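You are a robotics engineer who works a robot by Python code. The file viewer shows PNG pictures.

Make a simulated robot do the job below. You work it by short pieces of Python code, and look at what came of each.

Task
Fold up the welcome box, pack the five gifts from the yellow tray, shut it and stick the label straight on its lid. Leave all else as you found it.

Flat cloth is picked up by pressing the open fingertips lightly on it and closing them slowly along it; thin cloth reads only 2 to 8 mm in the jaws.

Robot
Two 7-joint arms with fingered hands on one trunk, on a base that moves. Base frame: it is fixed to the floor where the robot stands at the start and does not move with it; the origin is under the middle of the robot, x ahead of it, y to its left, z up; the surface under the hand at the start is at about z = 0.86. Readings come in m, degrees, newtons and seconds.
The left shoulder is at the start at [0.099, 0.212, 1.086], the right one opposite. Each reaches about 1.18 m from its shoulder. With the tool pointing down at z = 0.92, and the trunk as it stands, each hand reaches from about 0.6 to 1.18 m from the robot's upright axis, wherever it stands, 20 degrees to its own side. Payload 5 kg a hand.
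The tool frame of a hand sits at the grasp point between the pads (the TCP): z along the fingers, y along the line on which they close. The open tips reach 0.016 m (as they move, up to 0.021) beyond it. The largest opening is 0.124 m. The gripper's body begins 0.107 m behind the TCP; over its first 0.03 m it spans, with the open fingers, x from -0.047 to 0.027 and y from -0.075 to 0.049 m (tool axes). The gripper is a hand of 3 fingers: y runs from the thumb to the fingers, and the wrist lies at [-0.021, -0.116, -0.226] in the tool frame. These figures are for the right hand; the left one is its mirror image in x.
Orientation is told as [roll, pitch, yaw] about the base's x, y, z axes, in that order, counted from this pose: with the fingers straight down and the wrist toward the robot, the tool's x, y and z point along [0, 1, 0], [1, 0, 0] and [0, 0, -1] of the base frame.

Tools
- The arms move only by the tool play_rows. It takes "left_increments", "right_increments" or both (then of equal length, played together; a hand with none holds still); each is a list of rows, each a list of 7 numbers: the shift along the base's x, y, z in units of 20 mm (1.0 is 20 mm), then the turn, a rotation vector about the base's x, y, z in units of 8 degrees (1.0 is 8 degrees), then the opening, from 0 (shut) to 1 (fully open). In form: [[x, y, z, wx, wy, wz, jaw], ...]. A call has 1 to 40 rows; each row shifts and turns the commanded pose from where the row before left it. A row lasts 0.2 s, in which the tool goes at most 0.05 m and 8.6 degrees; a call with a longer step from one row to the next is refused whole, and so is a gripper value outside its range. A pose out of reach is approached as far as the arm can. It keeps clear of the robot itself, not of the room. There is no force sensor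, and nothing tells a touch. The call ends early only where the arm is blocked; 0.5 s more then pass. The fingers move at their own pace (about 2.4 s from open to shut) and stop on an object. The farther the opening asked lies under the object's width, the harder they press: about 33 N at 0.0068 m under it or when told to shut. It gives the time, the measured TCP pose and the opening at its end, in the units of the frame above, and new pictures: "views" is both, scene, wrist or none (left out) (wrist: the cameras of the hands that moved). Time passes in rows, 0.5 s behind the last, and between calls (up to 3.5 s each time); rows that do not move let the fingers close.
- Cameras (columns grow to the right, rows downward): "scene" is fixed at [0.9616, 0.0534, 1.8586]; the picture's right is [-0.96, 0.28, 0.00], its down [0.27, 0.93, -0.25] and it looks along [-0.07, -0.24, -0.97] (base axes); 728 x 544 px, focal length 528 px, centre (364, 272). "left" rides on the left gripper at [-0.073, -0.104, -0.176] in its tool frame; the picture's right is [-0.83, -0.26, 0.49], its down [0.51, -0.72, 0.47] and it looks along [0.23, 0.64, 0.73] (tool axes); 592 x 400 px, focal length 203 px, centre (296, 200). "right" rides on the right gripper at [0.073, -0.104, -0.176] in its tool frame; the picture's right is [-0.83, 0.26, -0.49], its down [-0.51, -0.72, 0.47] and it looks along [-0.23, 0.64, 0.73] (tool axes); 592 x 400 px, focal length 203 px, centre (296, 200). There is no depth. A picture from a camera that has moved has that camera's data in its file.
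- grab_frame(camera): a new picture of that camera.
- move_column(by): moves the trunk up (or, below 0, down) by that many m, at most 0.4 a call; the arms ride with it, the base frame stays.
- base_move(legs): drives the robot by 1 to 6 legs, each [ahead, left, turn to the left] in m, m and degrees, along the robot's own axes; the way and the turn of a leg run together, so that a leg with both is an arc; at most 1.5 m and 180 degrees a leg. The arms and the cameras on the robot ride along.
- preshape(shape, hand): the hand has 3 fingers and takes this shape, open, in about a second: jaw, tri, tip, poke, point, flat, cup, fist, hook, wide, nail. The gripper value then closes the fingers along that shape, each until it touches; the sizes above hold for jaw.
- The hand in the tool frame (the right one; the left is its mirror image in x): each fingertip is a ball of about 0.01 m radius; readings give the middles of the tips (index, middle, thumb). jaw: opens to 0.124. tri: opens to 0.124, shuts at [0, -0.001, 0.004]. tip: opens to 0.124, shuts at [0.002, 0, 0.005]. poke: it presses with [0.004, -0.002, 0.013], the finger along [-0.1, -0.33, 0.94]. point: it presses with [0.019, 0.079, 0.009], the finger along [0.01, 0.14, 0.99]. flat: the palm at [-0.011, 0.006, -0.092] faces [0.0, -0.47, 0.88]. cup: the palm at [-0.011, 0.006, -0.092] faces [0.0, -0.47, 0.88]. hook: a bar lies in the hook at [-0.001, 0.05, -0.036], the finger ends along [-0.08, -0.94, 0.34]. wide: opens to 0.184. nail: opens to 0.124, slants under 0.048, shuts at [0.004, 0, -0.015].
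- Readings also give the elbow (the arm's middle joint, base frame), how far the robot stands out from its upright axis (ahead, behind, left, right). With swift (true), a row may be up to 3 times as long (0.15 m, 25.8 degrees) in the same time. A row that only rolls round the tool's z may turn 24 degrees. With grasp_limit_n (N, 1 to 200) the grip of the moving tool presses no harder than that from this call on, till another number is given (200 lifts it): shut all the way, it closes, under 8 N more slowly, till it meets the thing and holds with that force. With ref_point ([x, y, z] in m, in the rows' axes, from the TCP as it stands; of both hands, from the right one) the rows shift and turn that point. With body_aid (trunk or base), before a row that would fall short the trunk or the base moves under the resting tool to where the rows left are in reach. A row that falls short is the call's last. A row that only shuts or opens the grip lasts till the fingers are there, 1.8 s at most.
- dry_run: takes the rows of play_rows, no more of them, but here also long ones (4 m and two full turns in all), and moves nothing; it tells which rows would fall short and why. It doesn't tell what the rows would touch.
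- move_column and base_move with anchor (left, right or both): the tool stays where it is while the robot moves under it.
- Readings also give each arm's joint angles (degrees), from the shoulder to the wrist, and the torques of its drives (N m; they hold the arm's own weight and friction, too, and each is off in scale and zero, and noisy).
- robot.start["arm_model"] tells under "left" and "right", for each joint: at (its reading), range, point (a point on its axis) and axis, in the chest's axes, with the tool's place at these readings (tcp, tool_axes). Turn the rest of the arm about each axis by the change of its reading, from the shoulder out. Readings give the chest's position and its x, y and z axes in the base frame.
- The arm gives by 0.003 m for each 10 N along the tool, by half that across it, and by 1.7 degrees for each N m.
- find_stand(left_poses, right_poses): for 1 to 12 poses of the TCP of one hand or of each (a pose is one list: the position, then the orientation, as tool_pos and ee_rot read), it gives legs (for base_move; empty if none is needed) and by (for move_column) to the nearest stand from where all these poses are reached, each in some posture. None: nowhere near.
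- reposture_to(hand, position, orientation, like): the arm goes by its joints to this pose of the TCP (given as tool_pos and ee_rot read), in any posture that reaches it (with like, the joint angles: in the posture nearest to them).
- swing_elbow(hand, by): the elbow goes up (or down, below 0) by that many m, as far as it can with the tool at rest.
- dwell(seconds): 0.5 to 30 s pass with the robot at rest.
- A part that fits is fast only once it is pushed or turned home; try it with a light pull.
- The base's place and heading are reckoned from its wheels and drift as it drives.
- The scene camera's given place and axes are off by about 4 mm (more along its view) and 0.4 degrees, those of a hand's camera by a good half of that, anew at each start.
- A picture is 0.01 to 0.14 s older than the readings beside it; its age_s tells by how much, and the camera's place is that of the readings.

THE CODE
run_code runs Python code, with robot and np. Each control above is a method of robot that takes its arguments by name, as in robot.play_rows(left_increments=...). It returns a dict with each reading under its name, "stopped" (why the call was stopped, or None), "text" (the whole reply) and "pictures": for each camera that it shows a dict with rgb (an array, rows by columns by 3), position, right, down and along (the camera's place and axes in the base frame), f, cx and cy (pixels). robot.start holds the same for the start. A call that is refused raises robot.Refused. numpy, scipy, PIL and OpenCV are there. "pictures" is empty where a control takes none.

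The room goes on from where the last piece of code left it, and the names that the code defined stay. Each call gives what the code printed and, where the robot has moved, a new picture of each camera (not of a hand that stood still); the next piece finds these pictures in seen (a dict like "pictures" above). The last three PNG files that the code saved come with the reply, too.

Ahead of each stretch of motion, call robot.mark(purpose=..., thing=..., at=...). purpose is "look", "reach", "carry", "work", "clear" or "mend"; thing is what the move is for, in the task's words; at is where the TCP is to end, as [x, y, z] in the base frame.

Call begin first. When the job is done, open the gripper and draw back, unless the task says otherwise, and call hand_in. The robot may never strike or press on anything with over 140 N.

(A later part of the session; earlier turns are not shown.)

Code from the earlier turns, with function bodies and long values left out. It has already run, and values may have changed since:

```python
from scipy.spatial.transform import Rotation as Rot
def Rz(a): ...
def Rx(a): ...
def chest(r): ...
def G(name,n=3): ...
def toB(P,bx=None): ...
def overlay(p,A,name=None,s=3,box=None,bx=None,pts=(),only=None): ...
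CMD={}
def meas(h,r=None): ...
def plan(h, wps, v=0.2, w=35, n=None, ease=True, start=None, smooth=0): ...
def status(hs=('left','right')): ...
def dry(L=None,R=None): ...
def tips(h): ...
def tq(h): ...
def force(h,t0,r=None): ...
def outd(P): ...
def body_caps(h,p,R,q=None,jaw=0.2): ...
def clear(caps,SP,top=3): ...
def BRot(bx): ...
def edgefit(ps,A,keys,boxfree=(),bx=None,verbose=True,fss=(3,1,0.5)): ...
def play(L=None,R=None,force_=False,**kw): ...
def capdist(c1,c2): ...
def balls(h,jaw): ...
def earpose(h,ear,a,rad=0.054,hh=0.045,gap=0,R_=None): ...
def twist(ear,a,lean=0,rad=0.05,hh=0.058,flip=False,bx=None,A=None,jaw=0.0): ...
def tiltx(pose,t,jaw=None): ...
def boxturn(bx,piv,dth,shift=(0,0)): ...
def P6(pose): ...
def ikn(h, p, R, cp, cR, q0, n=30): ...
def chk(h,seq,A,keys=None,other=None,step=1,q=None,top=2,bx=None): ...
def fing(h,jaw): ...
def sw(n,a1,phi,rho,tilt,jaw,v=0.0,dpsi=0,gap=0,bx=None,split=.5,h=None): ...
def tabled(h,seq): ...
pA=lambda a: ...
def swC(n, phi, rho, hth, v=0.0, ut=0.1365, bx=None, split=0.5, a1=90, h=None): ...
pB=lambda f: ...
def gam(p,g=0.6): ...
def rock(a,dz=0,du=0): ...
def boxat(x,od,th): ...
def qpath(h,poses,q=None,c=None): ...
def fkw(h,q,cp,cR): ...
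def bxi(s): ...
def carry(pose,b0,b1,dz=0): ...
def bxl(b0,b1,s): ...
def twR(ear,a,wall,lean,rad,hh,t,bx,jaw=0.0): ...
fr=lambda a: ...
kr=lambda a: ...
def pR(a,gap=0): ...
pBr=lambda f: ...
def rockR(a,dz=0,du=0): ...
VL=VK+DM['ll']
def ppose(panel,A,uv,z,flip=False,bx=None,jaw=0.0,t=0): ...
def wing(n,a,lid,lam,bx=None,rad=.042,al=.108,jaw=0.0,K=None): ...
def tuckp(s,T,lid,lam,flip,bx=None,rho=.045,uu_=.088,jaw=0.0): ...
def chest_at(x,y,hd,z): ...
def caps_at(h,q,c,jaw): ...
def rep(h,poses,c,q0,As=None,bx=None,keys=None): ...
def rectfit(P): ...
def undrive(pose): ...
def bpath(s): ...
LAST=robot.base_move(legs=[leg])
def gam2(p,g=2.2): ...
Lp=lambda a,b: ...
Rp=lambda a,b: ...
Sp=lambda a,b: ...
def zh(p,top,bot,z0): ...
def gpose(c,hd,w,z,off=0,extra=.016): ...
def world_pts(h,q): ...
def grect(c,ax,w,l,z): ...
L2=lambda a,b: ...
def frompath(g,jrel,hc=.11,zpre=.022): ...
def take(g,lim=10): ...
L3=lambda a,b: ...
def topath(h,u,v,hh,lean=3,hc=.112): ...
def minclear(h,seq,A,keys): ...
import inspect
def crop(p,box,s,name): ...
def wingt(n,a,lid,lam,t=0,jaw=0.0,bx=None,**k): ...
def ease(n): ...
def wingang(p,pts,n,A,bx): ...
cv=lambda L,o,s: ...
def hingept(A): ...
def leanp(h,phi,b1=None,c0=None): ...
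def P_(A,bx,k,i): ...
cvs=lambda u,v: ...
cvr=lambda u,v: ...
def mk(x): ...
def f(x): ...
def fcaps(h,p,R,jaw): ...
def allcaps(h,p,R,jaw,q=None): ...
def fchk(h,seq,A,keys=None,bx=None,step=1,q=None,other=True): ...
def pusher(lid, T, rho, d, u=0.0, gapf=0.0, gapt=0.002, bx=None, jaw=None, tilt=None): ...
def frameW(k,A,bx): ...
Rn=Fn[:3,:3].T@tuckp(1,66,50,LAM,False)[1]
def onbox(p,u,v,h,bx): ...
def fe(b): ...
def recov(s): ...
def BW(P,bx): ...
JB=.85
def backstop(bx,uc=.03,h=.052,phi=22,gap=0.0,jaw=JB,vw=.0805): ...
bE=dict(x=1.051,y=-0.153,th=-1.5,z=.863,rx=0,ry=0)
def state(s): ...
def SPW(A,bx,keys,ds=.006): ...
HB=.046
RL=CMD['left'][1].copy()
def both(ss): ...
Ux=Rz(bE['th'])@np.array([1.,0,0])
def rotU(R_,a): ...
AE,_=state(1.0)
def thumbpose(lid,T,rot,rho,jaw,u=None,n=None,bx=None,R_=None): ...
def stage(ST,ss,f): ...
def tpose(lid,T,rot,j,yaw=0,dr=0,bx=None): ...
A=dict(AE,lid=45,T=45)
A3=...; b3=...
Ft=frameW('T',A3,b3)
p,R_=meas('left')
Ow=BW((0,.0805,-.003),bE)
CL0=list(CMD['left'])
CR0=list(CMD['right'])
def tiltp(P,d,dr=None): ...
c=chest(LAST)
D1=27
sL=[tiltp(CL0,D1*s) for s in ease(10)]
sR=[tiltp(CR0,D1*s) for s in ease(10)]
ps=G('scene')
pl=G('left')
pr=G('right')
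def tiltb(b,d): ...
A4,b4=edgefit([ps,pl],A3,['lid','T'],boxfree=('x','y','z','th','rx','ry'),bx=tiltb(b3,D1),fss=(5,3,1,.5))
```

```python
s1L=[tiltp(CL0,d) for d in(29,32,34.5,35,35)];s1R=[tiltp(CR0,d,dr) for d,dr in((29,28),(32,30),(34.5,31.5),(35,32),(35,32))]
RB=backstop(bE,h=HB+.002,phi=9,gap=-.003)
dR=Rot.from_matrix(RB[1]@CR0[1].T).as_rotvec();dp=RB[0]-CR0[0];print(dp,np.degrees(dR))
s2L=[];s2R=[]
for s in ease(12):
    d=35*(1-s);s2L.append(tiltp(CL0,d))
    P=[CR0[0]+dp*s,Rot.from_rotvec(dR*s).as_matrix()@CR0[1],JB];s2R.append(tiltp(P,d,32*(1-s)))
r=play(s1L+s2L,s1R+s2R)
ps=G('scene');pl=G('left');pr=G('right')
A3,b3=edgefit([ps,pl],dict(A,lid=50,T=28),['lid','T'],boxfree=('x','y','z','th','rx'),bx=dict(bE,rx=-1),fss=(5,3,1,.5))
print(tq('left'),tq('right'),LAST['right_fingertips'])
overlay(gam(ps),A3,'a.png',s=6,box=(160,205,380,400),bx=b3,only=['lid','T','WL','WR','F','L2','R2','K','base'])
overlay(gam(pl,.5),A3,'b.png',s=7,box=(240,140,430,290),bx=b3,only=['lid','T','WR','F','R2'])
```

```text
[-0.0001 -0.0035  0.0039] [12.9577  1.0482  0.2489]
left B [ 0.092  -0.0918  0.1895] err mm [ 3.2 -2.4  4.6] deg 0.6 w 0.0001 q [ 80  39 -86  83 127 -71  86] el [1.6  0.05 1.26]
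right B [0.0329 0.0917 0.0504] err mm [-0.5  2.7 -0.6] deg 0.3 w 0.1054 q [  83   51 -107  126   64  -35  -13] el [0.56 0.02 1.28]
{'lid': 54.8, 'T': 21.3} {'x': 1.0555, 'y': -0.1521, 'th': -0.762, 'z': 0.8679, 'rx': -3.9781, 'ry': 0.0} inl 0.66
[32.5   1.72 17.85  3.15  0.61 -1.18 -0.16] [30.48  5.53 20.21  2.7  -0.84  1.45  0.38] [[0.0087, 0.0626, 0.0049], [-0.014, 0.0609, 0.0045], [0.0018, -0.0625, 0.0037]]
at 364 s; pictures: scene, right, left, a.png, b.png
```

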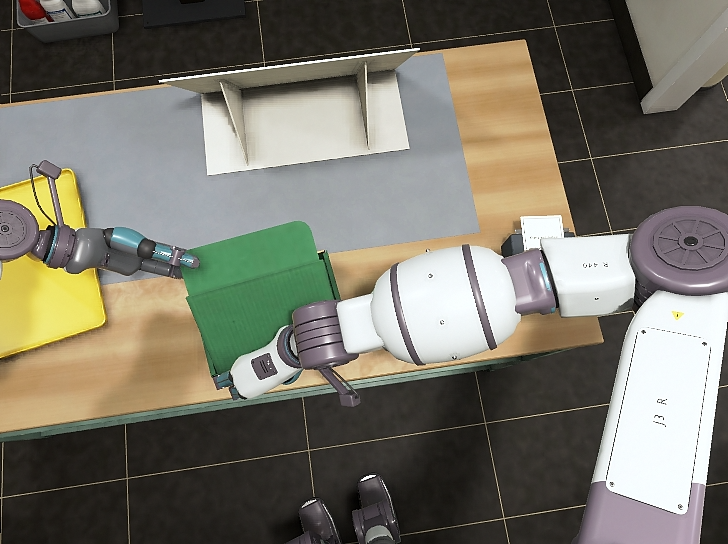

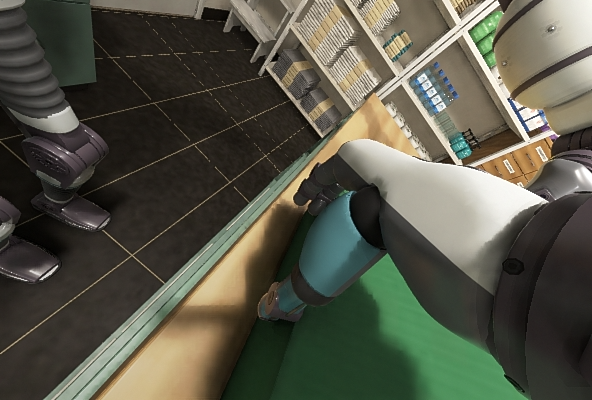

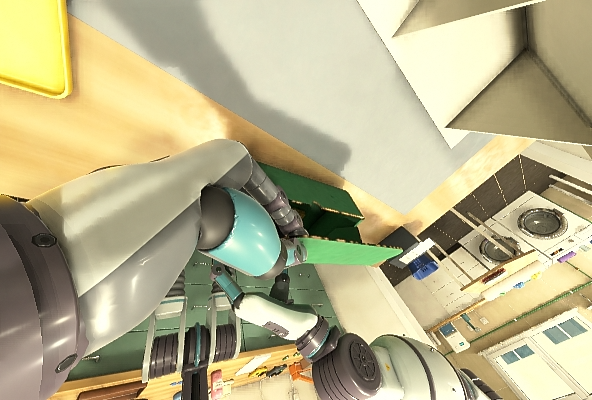

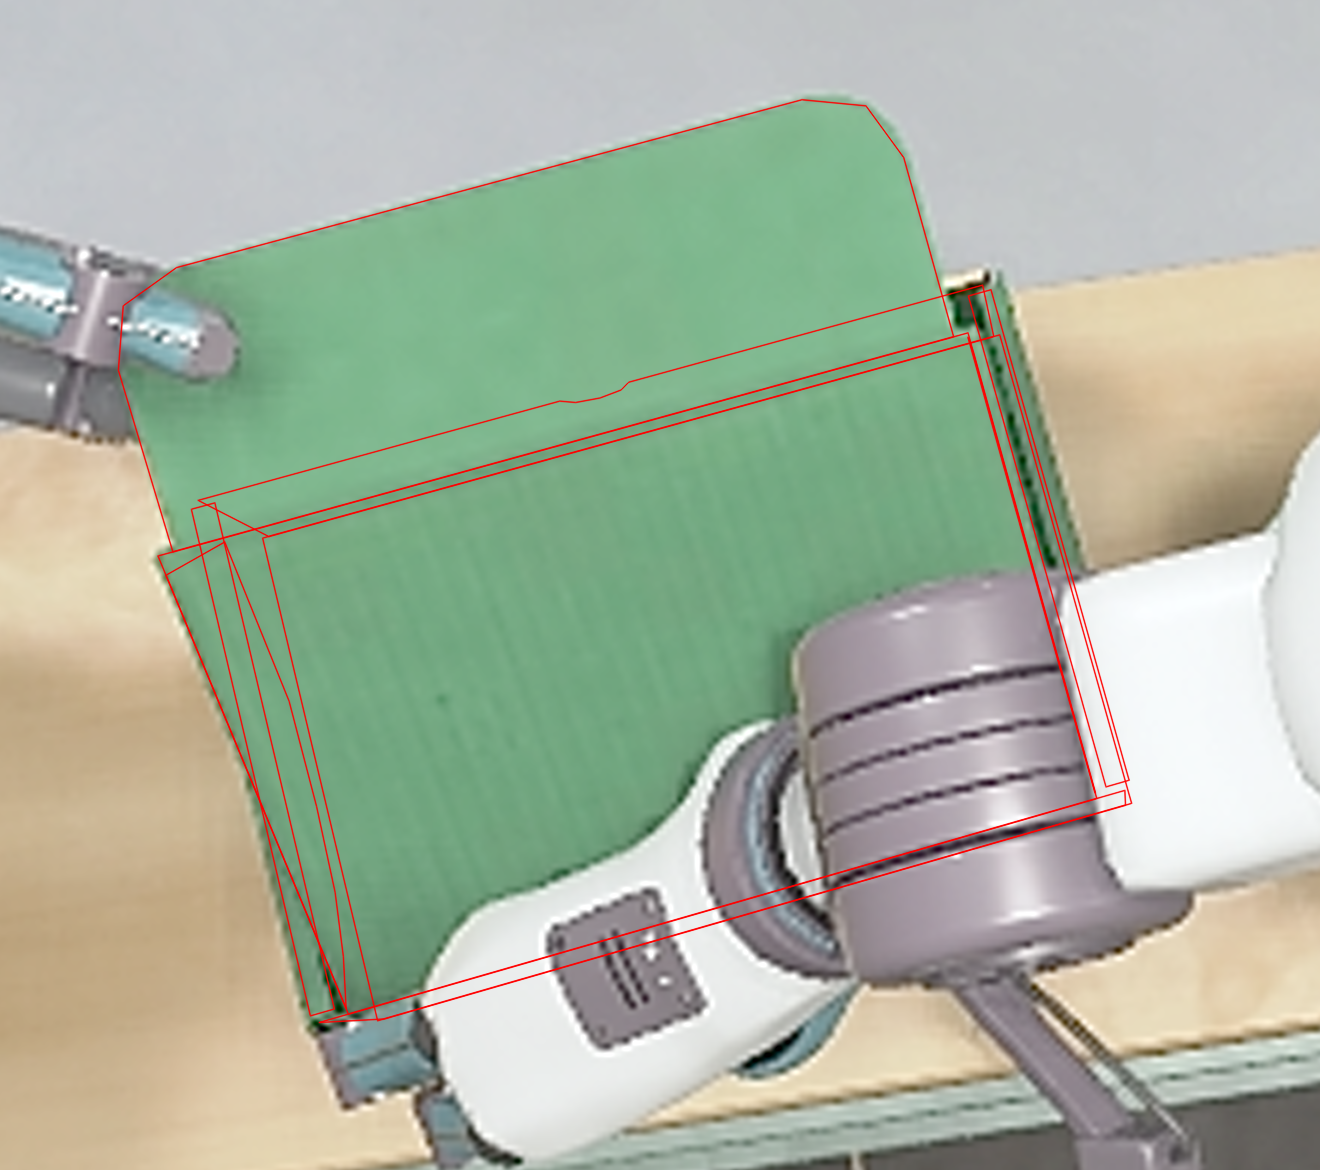

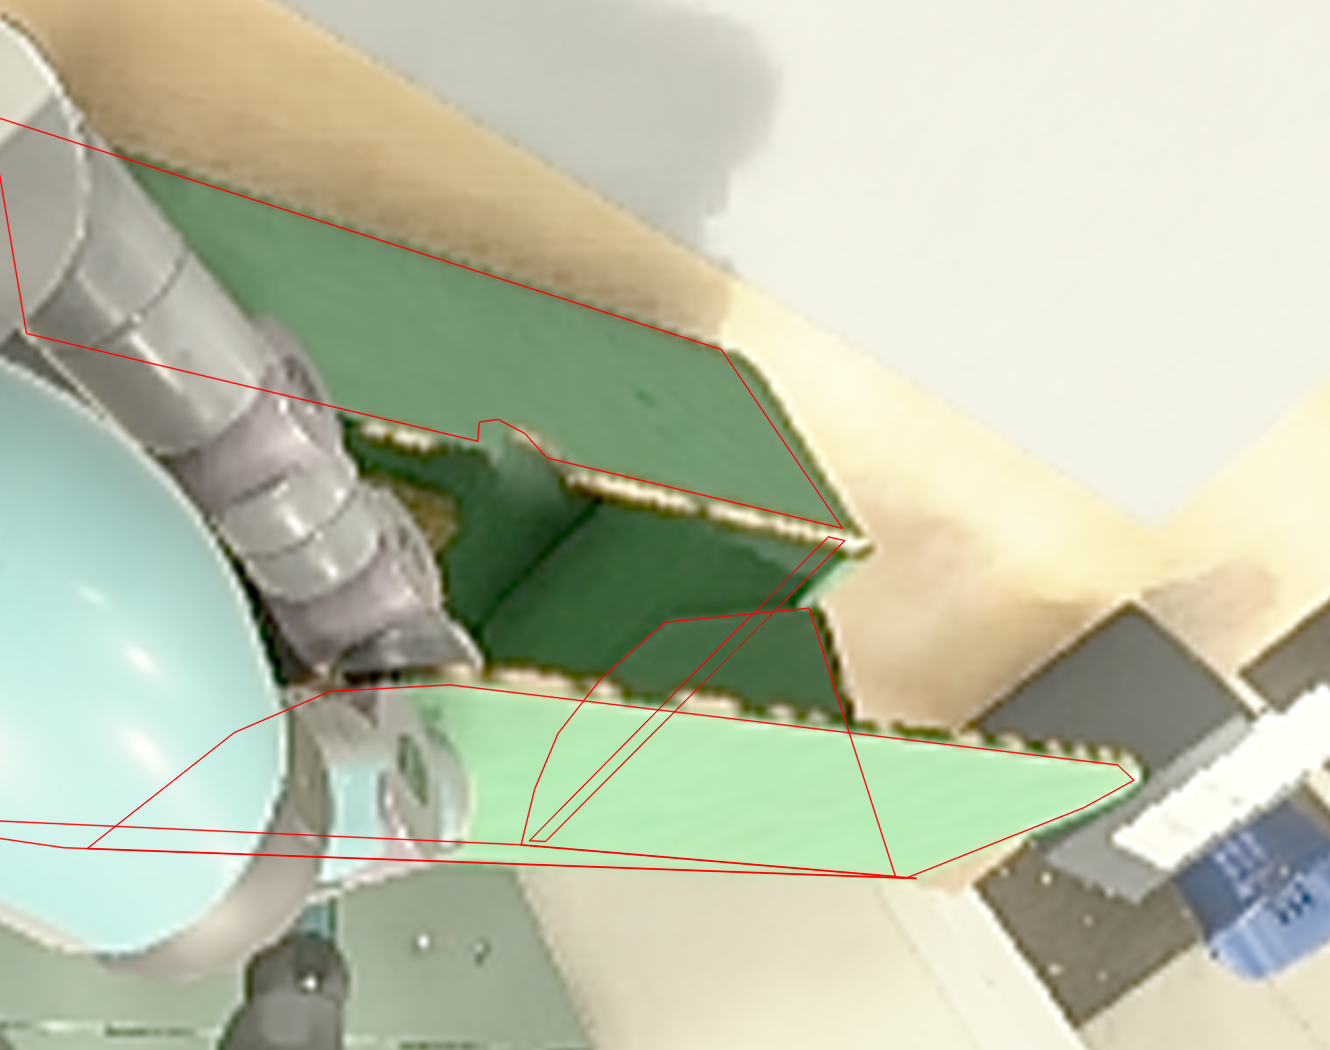

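```python
RB2=backstop(bE,h=HB+.003,phi=3,gap=-.003)
sR=plan('right',[RB2],n=8)
tgt=tpose(46,64,40,0)
print(toB(tgt[0],bE),toB(CMD['left'][0],bE))
sL=plan('left',[tpose(45,55,39,0),tgt],n=8)
robot.mark(purpose='work',thing="fold the lid's front tuck flap of the welcome box",at=tgt[0].tolist())
r=play(sL,sR)
ps=G('scene');pl=G('left');pr=G('right')
for T0 in(30,45,60):
    A3,b3=edgefit([ps,pl],dict(A,lid=50,T=T0),['lid','T'],boxfree=('x','y','z','th','rx'),bx=dict(bE,rx=-2),fss=(5,3,1,.5))
    if T0==45: A5,b5=A3,b3
print(tq('left'),tq('right'),LAST['right_fingertips'],LAST['left_fingertips'])
overlay(gam(ps),A5,'a.png',s=6,box=(160,205,380,400),bx=b5,only=['lid','T','WL','WR','F','L2','R2','K','base'])
overlay(gam(pl,.5),A5,'b.png',s=7,box=(240,140,430,290),bx=b5,only=['lid','T','WR','F','R2'])
```

```text
[ 0.087  -0.0803  0.1663] [ 0.087  -0.0813  0.1849]
left B [ 0.0931 -0.0922  0.1705] err mm [ 4.3 -4.   4.2] deg 0.3 w 0.0001 q [ 79  37 -86  79 128 -74  86] el [1.58 0.04 1.24]
right B [0.0329 0.0919 0.0524] err mm [-0.5  3.2 -0.4] deg 0.3 w 0.1056 q [  86   50 -108  123   76  -35  -19] el [0.56 0.01 1.29]
{'lid': 53.5, 'T': 46.2} {'x': 1.0544, 'y': -0.1515, 'th': -1.0761, 'z': 0.871, 'rx': -2.912, 'ry': 0.0} inl 0.6
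{'lid': 53.5, 'T': 45.9} {'x': 1.0545, 'y': -0.1513, 'th': -1.047, 'z': 0.8708, 'rx': -2.8236, 'ry': 0.0} inl 0.61
{'lid': 53.5, 'T': 46.0} {'x': 1.0545, 'y': -0.1513, 'th': -1.0482, 'z': 0.8708, 'rx': -2.8219, 'ry': 0.0} inl 0.61
[31.13 -0.61 16.02  5.42  0.54 -1.87 -0.18] [32.56  4.86 21.84 -0.35 -1.1   1.73  0.42] [[0.0087, 0.0626, 0.0049], [-0.0141, 0.062, 0.0055], [0.0034, -0.0621, 0.0039]] [[-0.0081, 0.0067, 0.0051], [0.0158, 0.0058, 0.0021], [-0.0031, -0.0101, 0.004]]
at 367 s; pictures: scene, right, left, a.png, b.png
```

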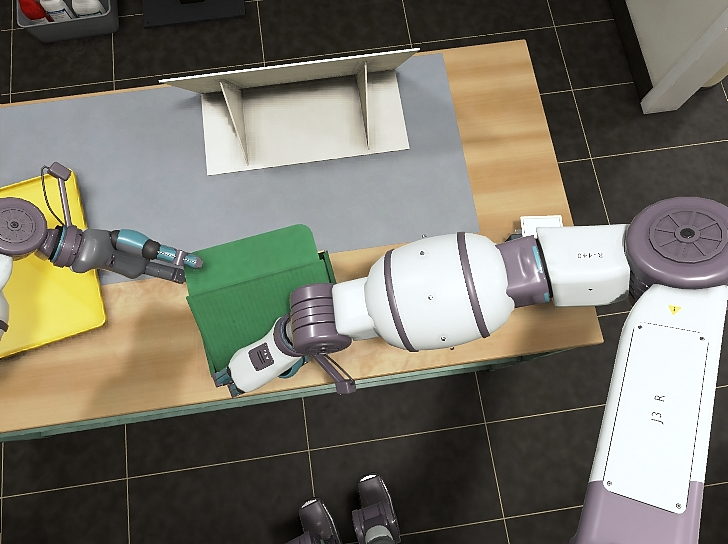

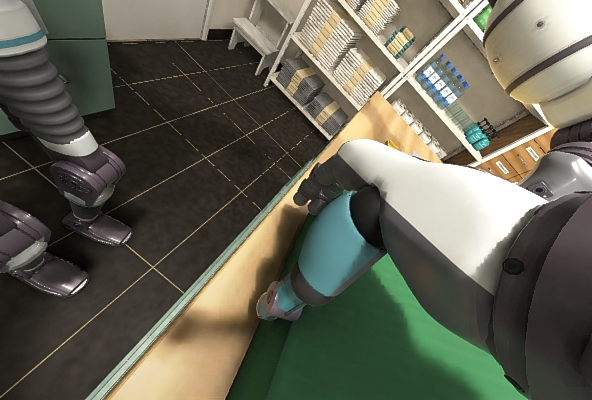

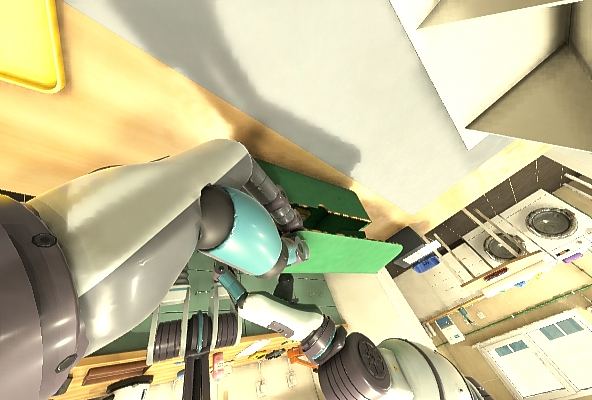

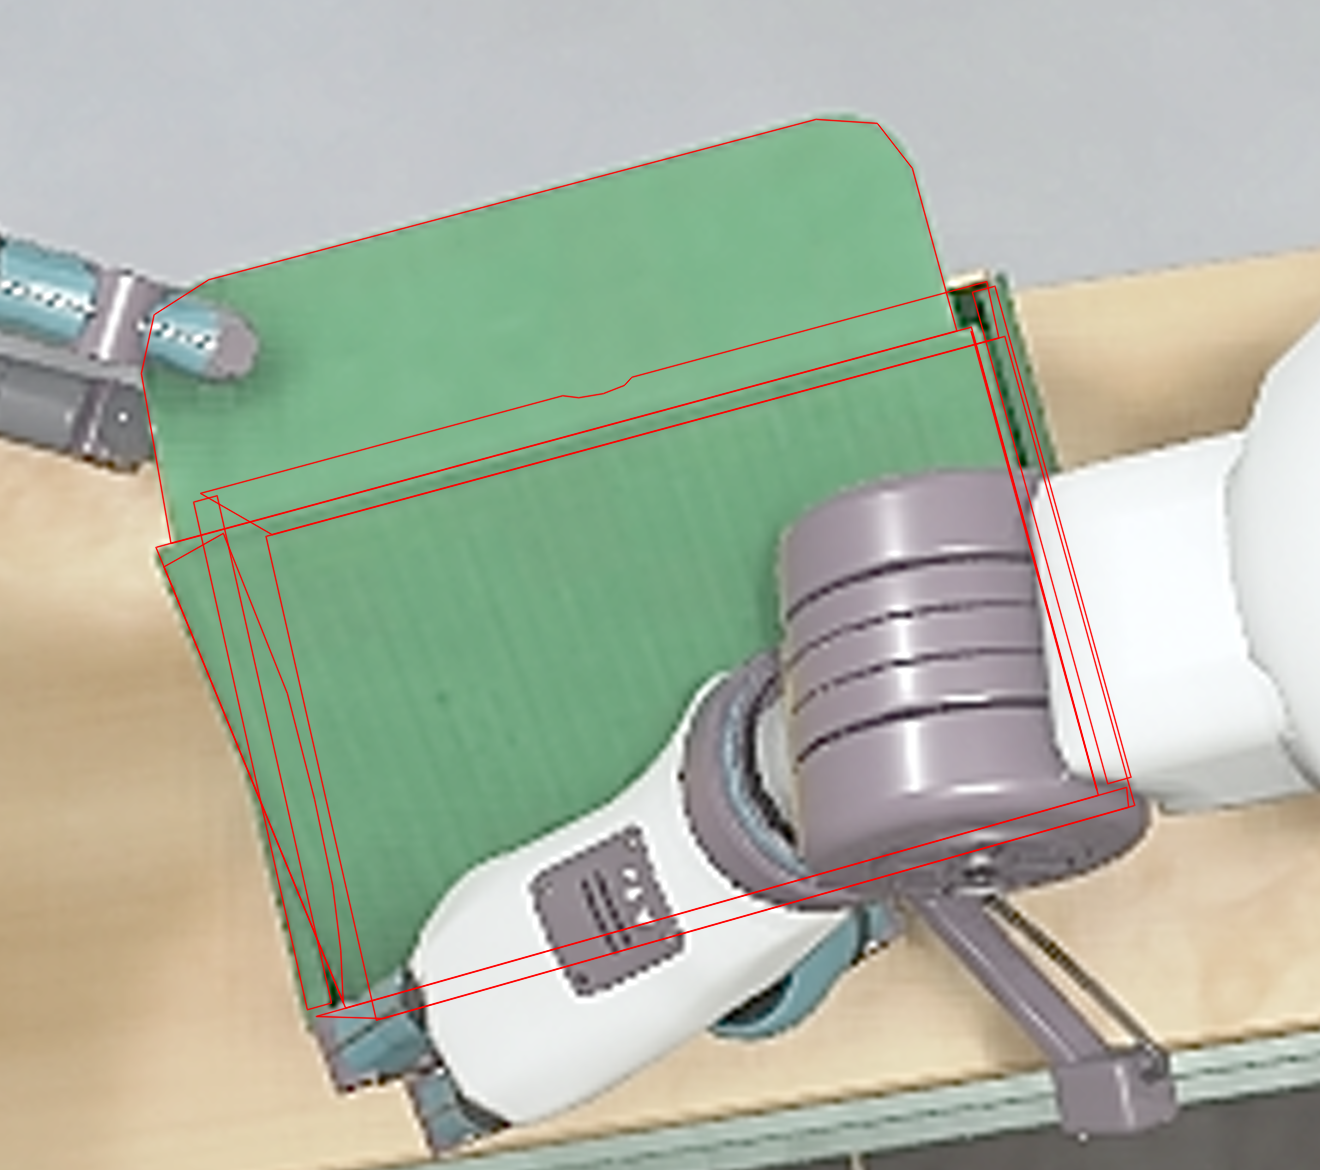

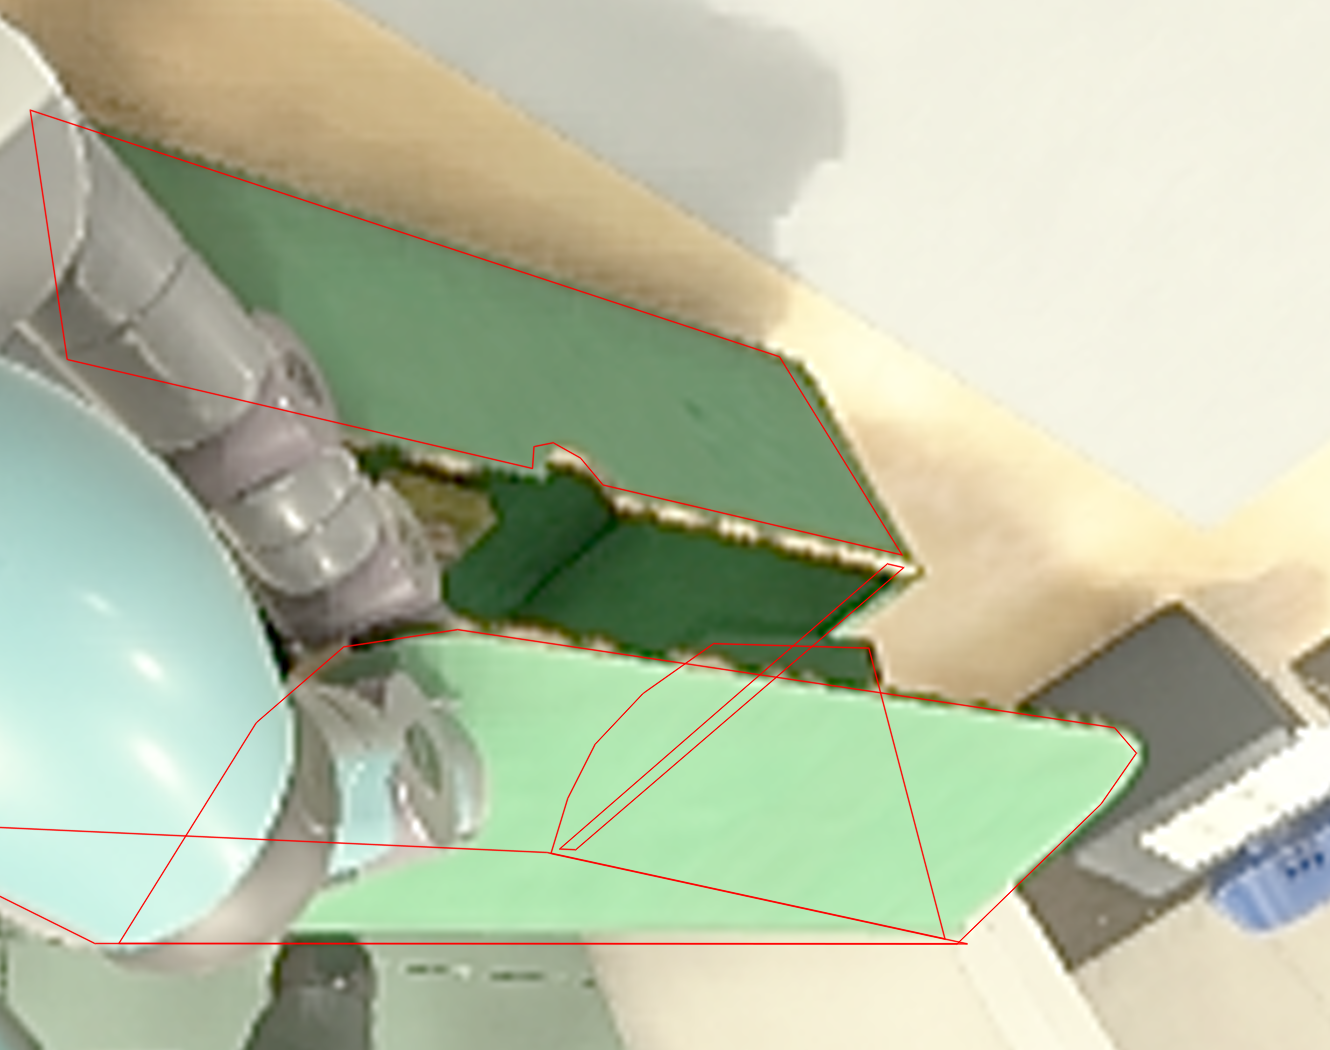

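```python
def calib(A,b):
    Ft=frameW('T',A,b);tp=tips('left');q=(np.linalg.inv(Ft)@np.r_[tp[2],1])[:3]-[0,VL,0]
    off=tp[2]-(CMD['left'][0]+CMD['left'][1]@balls('left',CMD['left'][2])[2][0])
    lag=np.degrees(Rot.from_matrix(Ft[:3,:3].T@meas('left')[1]@Rn.T).as_rotvec())
    print('thumb u,rho,n',q.round(4),'off mm',(off*1000).round(1),'rel',lag.round(1));return q,off,lag[0]
qT,offT,lag0=calib(A5,b5)
def tp2(lid,T,rot,j,yaw,k,b=None,ref=None):
    b=b or b5;q_,off_,lg0=ref or (qT,offT,lag0);lag=rot-(lid+b['rx']+T-48)
    rho=q_[1]+.0115*np.radians(lag-lg0)*.7;R_=Rz(yaw)@rotU(RL,rot)
    P=(frameW('T',dict(AE,lid=lid,T=T),b)@np.array([q_[0],VL+rho,q_[2],1]))[:3]
    return [P-off_*k-R_@balls('left',j)[2][0],R_,j],[P-R_@balls('left',j)[2][0],R_,j],rho,lag
ST=[(53.5,46,40,0,0,1),(53,58,42,0,0,.95),(52.5,68,42,0,0,.9),(52.5,71,33,.12,-2,.85),(52.5,74,20,.26,-5,.8),(53,78,8,.36,-8,.8),(55,88,2,.38,-12,.8),(58,98,2,.38,-14,.8),(61,105,2,.38,-15,.8),(64,106,2,.38,-15,.8),(68,103,2,.38,-15,.8)]
q=np.array(LAST['left_joint angles'],float);cp,cR=chest(LAST)
for x in ST:
    Pc,P,rho,lag=tp2(*x);q,e=ikn('left',P[0],P[1],cp,cR,q);A=dict(AE,lid=x[0],T=x[1])
    cs=allcaps('left',*P,q);SP=SPW(A,b5,['lid','T','WL','F','L2','L1'],.003)
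    tc=cs['t0'];cs['t0b']=(tc[0]*.5+tc[1]*.5,tc[1],.012)
    print(x[:2],'lag',round(lag),'rho',round(rho,3),toB(Pc[0],bE).round(3),q.round().astype(int),clear(cs,SP,5)[1:])
```

```text
thumb u,rho,n [ 0.0822  0.0507 -0.0062] off mm [ 2.4 -6.5  3.9] rel [-9.4  1.   2.1]
(53.5, 46) lag -9 rho 0.051 [ 0.087 -0.08   0.166] [ 79  36 -86  79 128 -75  86] [(0.003, 'i0', 'T'), (0.003, 't0b', 'T'), (0.006, 'm0', 'T'), (0.013, 'thumb1', 'T')]
(53, 58) lag -18 rho 0.049 [ 0.087 -0.077  0.158] [ 78  36 -87  78 129 -75  86] [(0.001, 'i0', 'T'), (0.004, 't0b', 'T'), (0.008, 'm0', 'T'), (0.014, 'thumb1', 'T')]
(52.5, 68) lag -28 rho 0.048 [ 0.087 -0.073  0.152] [ 78  36 -87  78 129 -75  86] [(-0.001, 'i0', 'T'), (0.005, 't0b', 'T'), (0.008, 'm0', 'T'), (0.015, 'thumb1', 'T')]
(52.5, 71) lag -40 rho 0.046 [ 0.087 -0.074  0.143] [ 77  37 -86  81 125 -70  81] [(0.006, 'i0', 'T'), (0.007, 't0b', 'T'), (0.012, 'mid1', 'L1'), (0.015, 'mid1', 'F')]
(52.5, 74) lag -56 rho 0.044 [ 0.087 -0.079  0.136] [ 76  39 -85  84 119 -64  73] [(0.007, 't0b', 'T'), (0.012, 'm0', 'F'), (0.016, 'i0', 'T'), (0.017, 'thumb1', 'T')]
(53, 78) lag -72 rho 0.042 [ 0.085 -0.085  0.131] [ 75  40 -84  87 115 -57  66] [(0.007, 't0b', 'T'), (0.015, 'm0', 'F'), (0.017, 'thumb1', 'T'), (0.024, 'i0', 'T')]
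(55, 88) lag -90 rho 0.039 [ 0.083 -0.085  0.123] [ 74  40 -83  86 114 -56  58] [(0.007, 't0b', 'T'), (0.016, 'thumb1', 'T'), (0.018, 'm0', 'F'), (0.025, 't0', 'WL')]
(58, 98) lag -103 rho 0.037 [ 0.082 -0.082  0.112] [ 73  39 -83  85 114 -57  56] [(0.006, 't0b', 'T'), (0.014, 'm0', 'F'), (0.014, 'thumb1', 'T'), (0.019, 't0', 'WL')]
(61, 105) lag -113 rho 0.036 [ 0.082 -0.08   0.104] [ 72  38 -83  84 115 -58  54] [(0.005, 't0b', 'T'), (0.012, 'm0', 'F'), (0.012, 'thumb1', 'T'), (0.015, 't0', 'WL')]
(64, 106) lag -117 rho 0.036 [ 0.082 -0.082  0.096] [ 72  38 -83  83 115 -58  53] [(0.004, 't0b', 'T'), (0.01, 'thumb1', 'T'), (0.013, 'thumb1', 'lid'), (0.014, 'm0', 'F')]
(68, 103) lag -118 rho 0.035 [ 0.082 -0.086  0.086] [ 71  37 -83  81 115 -58  52] [(0.004, 't0b', 'T'), (0.01, 'thumb1', 'T'), (0.013, 'thumb1', 'lid'), (0.014, 't0', 'F')]
at 367 s; pictures: none, as the robot has not moved
```

```python
rowsA=[(53.4,49,40.5,0,0,1),(53.2,55,41.5,0,0,.97),(52.9,62,42,0,0,.93),(52.5,68,41,0,0,.9),
(52.5,70,37,.06,-1,.87),(52.5,71.5,32,.12,-2,.85),(52.5,73,26,.19,-3.5,.82),(52.5,74.5,20,.26,-5,.8),(52.7,76.5,14,.32,-6.5,.8),(53,79,9,.38,-8,.8),(53.6,82,6,.38,-10,.8),(54,84,4,.38,-11,.8)]
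seq=[tp2(*x)[0] for x in rowsA]
r=play(seq)
ps=G('scene');pl=G('left');pr=G('right')
for T0 in(65,80):
    A6,b6=edgefit([ps,pl],dict(A,lid=55,T=T0),['lid','T'],boxfree=('x','y','z','th','rx'),bx=dict(b5),fss=(5,3,1,.5))
calib(A6,b6)
print(LAST['right_fingertips'],LAST['left_fingertips'])
overlay(gam(ps),A6,'a.png',s=6,box=(160,205,380,400),bx=b6,only=['lid','T','WL','WR','F','L2','R2','K','base'])
overlay(gam(pl,.5),A6,'b.png',s=5,box=(190,140,450,350),bx=b6,only=['lid','T','WR','F','R2'])
```

```text
left B [ 0.0873 -0.0939  0.1294] err mm [ 2.2 -1.1  2.9] deg 0.8 w 0.0531 q [ 74  40 -83  87 114 -56  61] el [1.61 0.07 1.22]
{'lid': 45.1, 'T': 55.7} {'x': 1.059, 'y': -0.151, 'th': 0.6613, 'z': 0.8606, 'rx': 3.2851, 'ry': 0.0} inl 0.52
{'lid': 47.4, 'T': 53.8} {'x': 1.0591, 'y': -0.1524, 'th': 0.9101, 'z': 0.8619, 'rx': 0.948, 'ry': 0.0} inl 0.53
thumb u,rho,n [0.0812 0.027  0.0172] off mm [7.8 6.2 7. ] rel [-50.5  -1.3  14.2]
[[0.0092, 0.0626, 0.0055], [-0.0142, 0.0626, 0.0045], [0.0001, -0.0625, 0.0043]] [[-0.0089, 0.0325, 0.0046], [0.0155, 0.0327, 0.0045], [0.0058, -0.0423, 0.0016]]
at 370 s; pictures: scene, left, a.png, b.png
```

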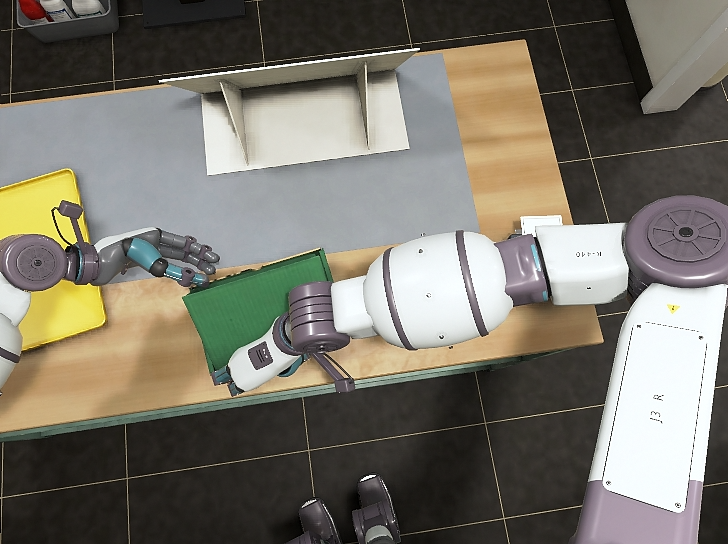

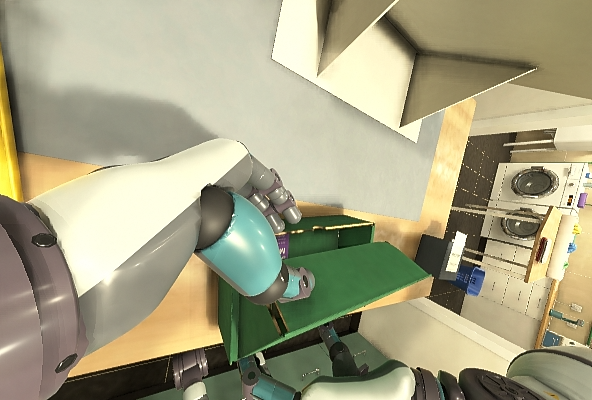

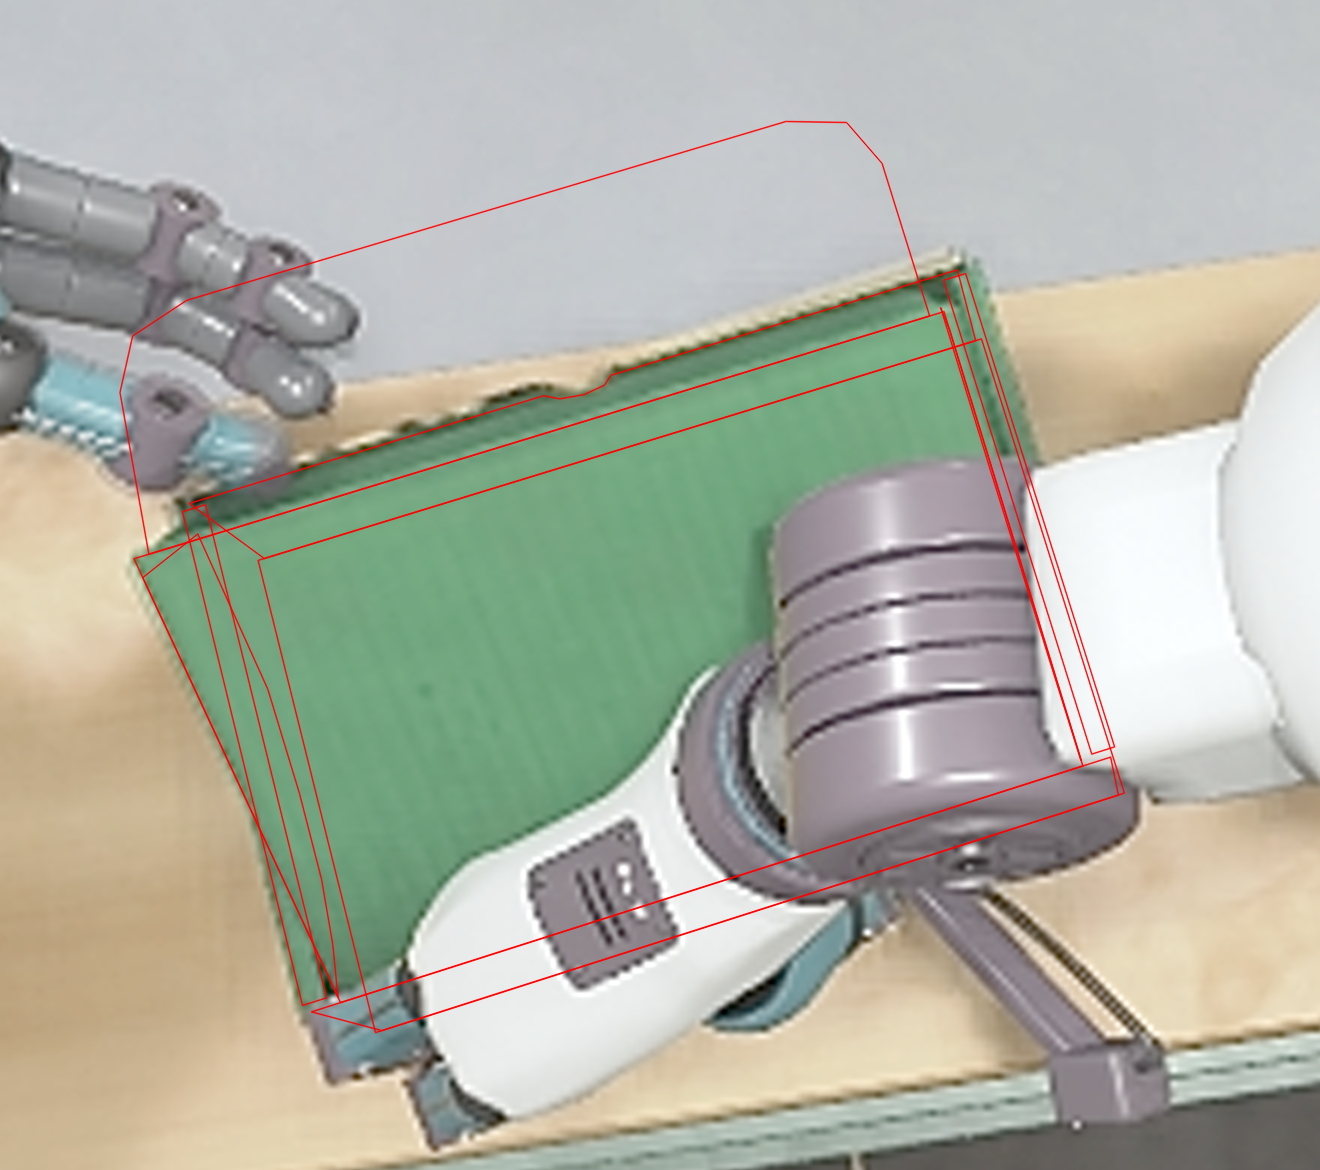

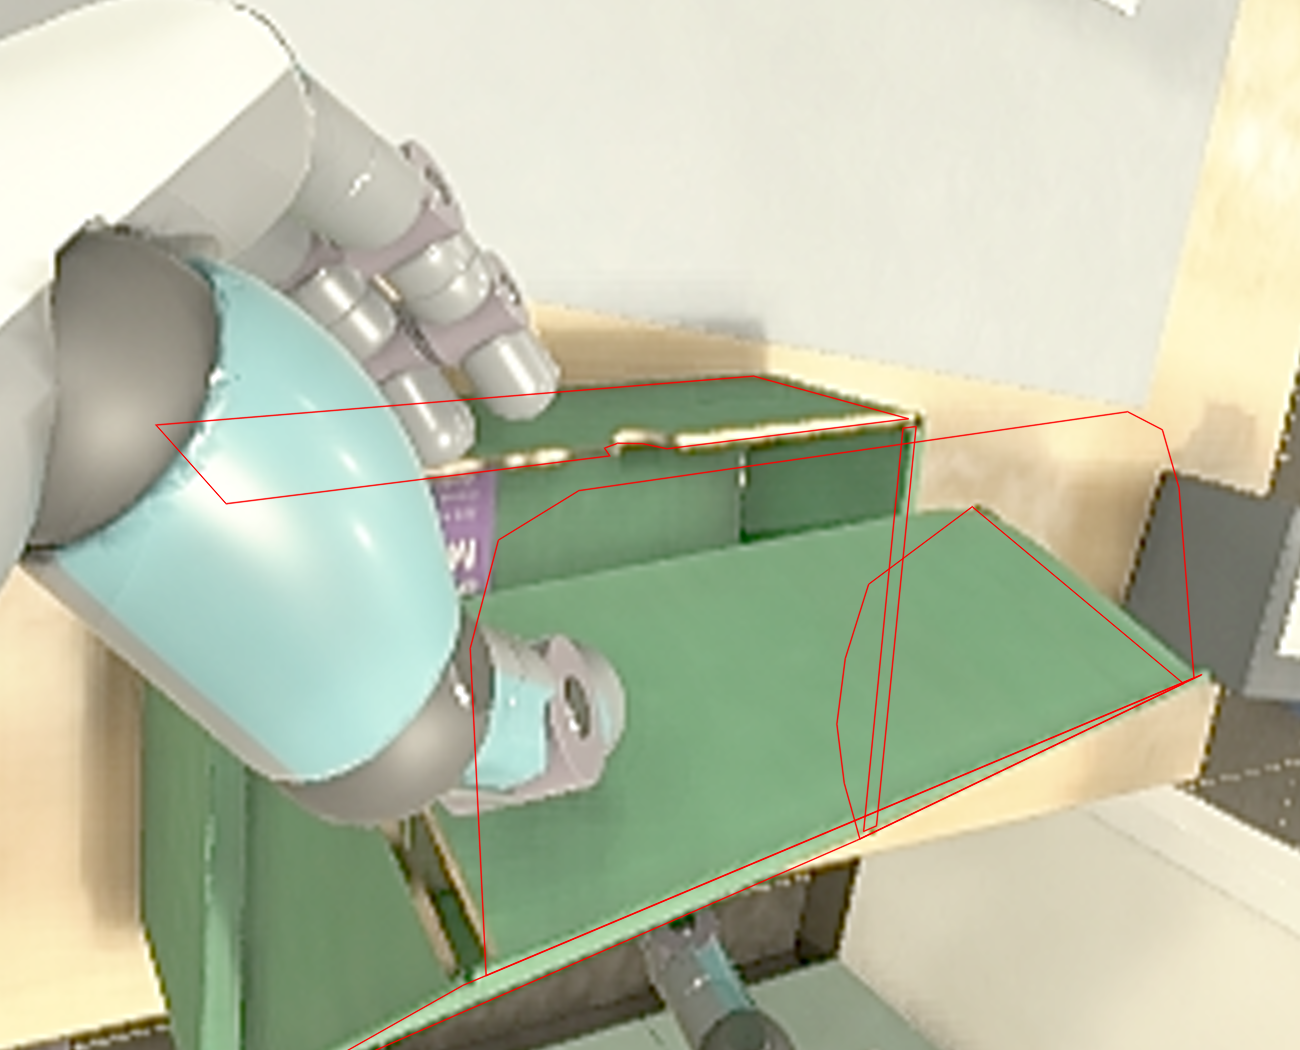

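```python
for T0 in(100,115):
    A6,b6=edgefit([ps,pl],dict(A,lid=48,T=T0),['lid','T'],boxfree=('x','y','z','th','rx'),bx=dict(b6,rx=0),fss=(5,3,1,.5))
A7,b7=edgefit([pl],A6,['lid','T'],boxfree=('x','y','th'),bx=dict(b6,rx=0,z=.863),fss=(3,1,.5))
A8,b8=edgefit([ps],A6,['lid'],boxfree=('x','y','th'),bx=dict(b6,rx=0,z=.863),fss=(3,1,.5))
calib(A6,b6)
for nm,(u,v) in(('title',(462,553)),('small1',(462,517)),('small2',(462,487)),('edge a',(497,478)),('edge b',(488,592))):
    print(nm,onbox(pl,190+u/5,140+v/5,.014,b7).round(3))
overlay(gam(ps),A6,'a.png',s=6,box=(160,205,380,400),bx=b6,only=['lid','T','WL','WR','F','L2','R2','K','base'])
overlay(gam(pl,.5),A7,'b.png',s=5,box=(190,140,450,370),bx=b7,only=['lid','T','WL','L2','F','R2'])
pl9=G('left',6);crop(gam(pl9,.6),(262,220,312,270),20,'c.png')
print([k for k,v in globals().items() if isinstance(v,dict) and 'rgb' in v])
```

```text
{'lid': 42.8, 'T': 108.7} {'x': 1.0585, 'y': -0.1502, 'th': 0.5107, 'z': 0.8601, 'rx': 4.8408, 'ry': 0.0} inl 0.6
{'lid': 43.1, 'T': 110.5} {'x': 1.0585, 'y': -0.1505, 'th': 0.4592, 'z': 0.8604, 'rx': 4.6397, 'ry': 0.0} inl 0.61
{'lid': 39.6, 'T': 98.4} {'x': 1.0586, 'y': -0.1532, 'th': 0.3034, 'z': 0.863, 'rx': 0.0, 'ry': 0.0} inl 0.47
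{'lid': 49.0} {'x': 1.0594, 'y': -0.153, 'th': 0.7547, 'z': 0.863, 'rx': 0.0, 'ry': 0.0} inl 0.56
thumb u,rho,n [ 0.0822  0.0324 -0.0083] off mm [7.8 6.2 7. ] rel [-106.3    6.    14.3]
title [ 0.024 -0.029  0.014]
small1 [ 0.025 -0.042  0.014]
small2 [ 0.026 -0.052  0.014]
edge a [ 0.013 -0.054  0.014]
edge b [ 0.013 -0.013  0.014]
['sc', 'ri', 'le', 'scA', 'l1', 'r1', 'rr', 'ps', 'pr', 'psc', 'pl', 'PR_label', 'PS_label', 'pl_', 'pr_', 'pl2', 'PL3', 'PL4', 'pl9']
at 370 s; pictures: a.png, b.png, c.png
```

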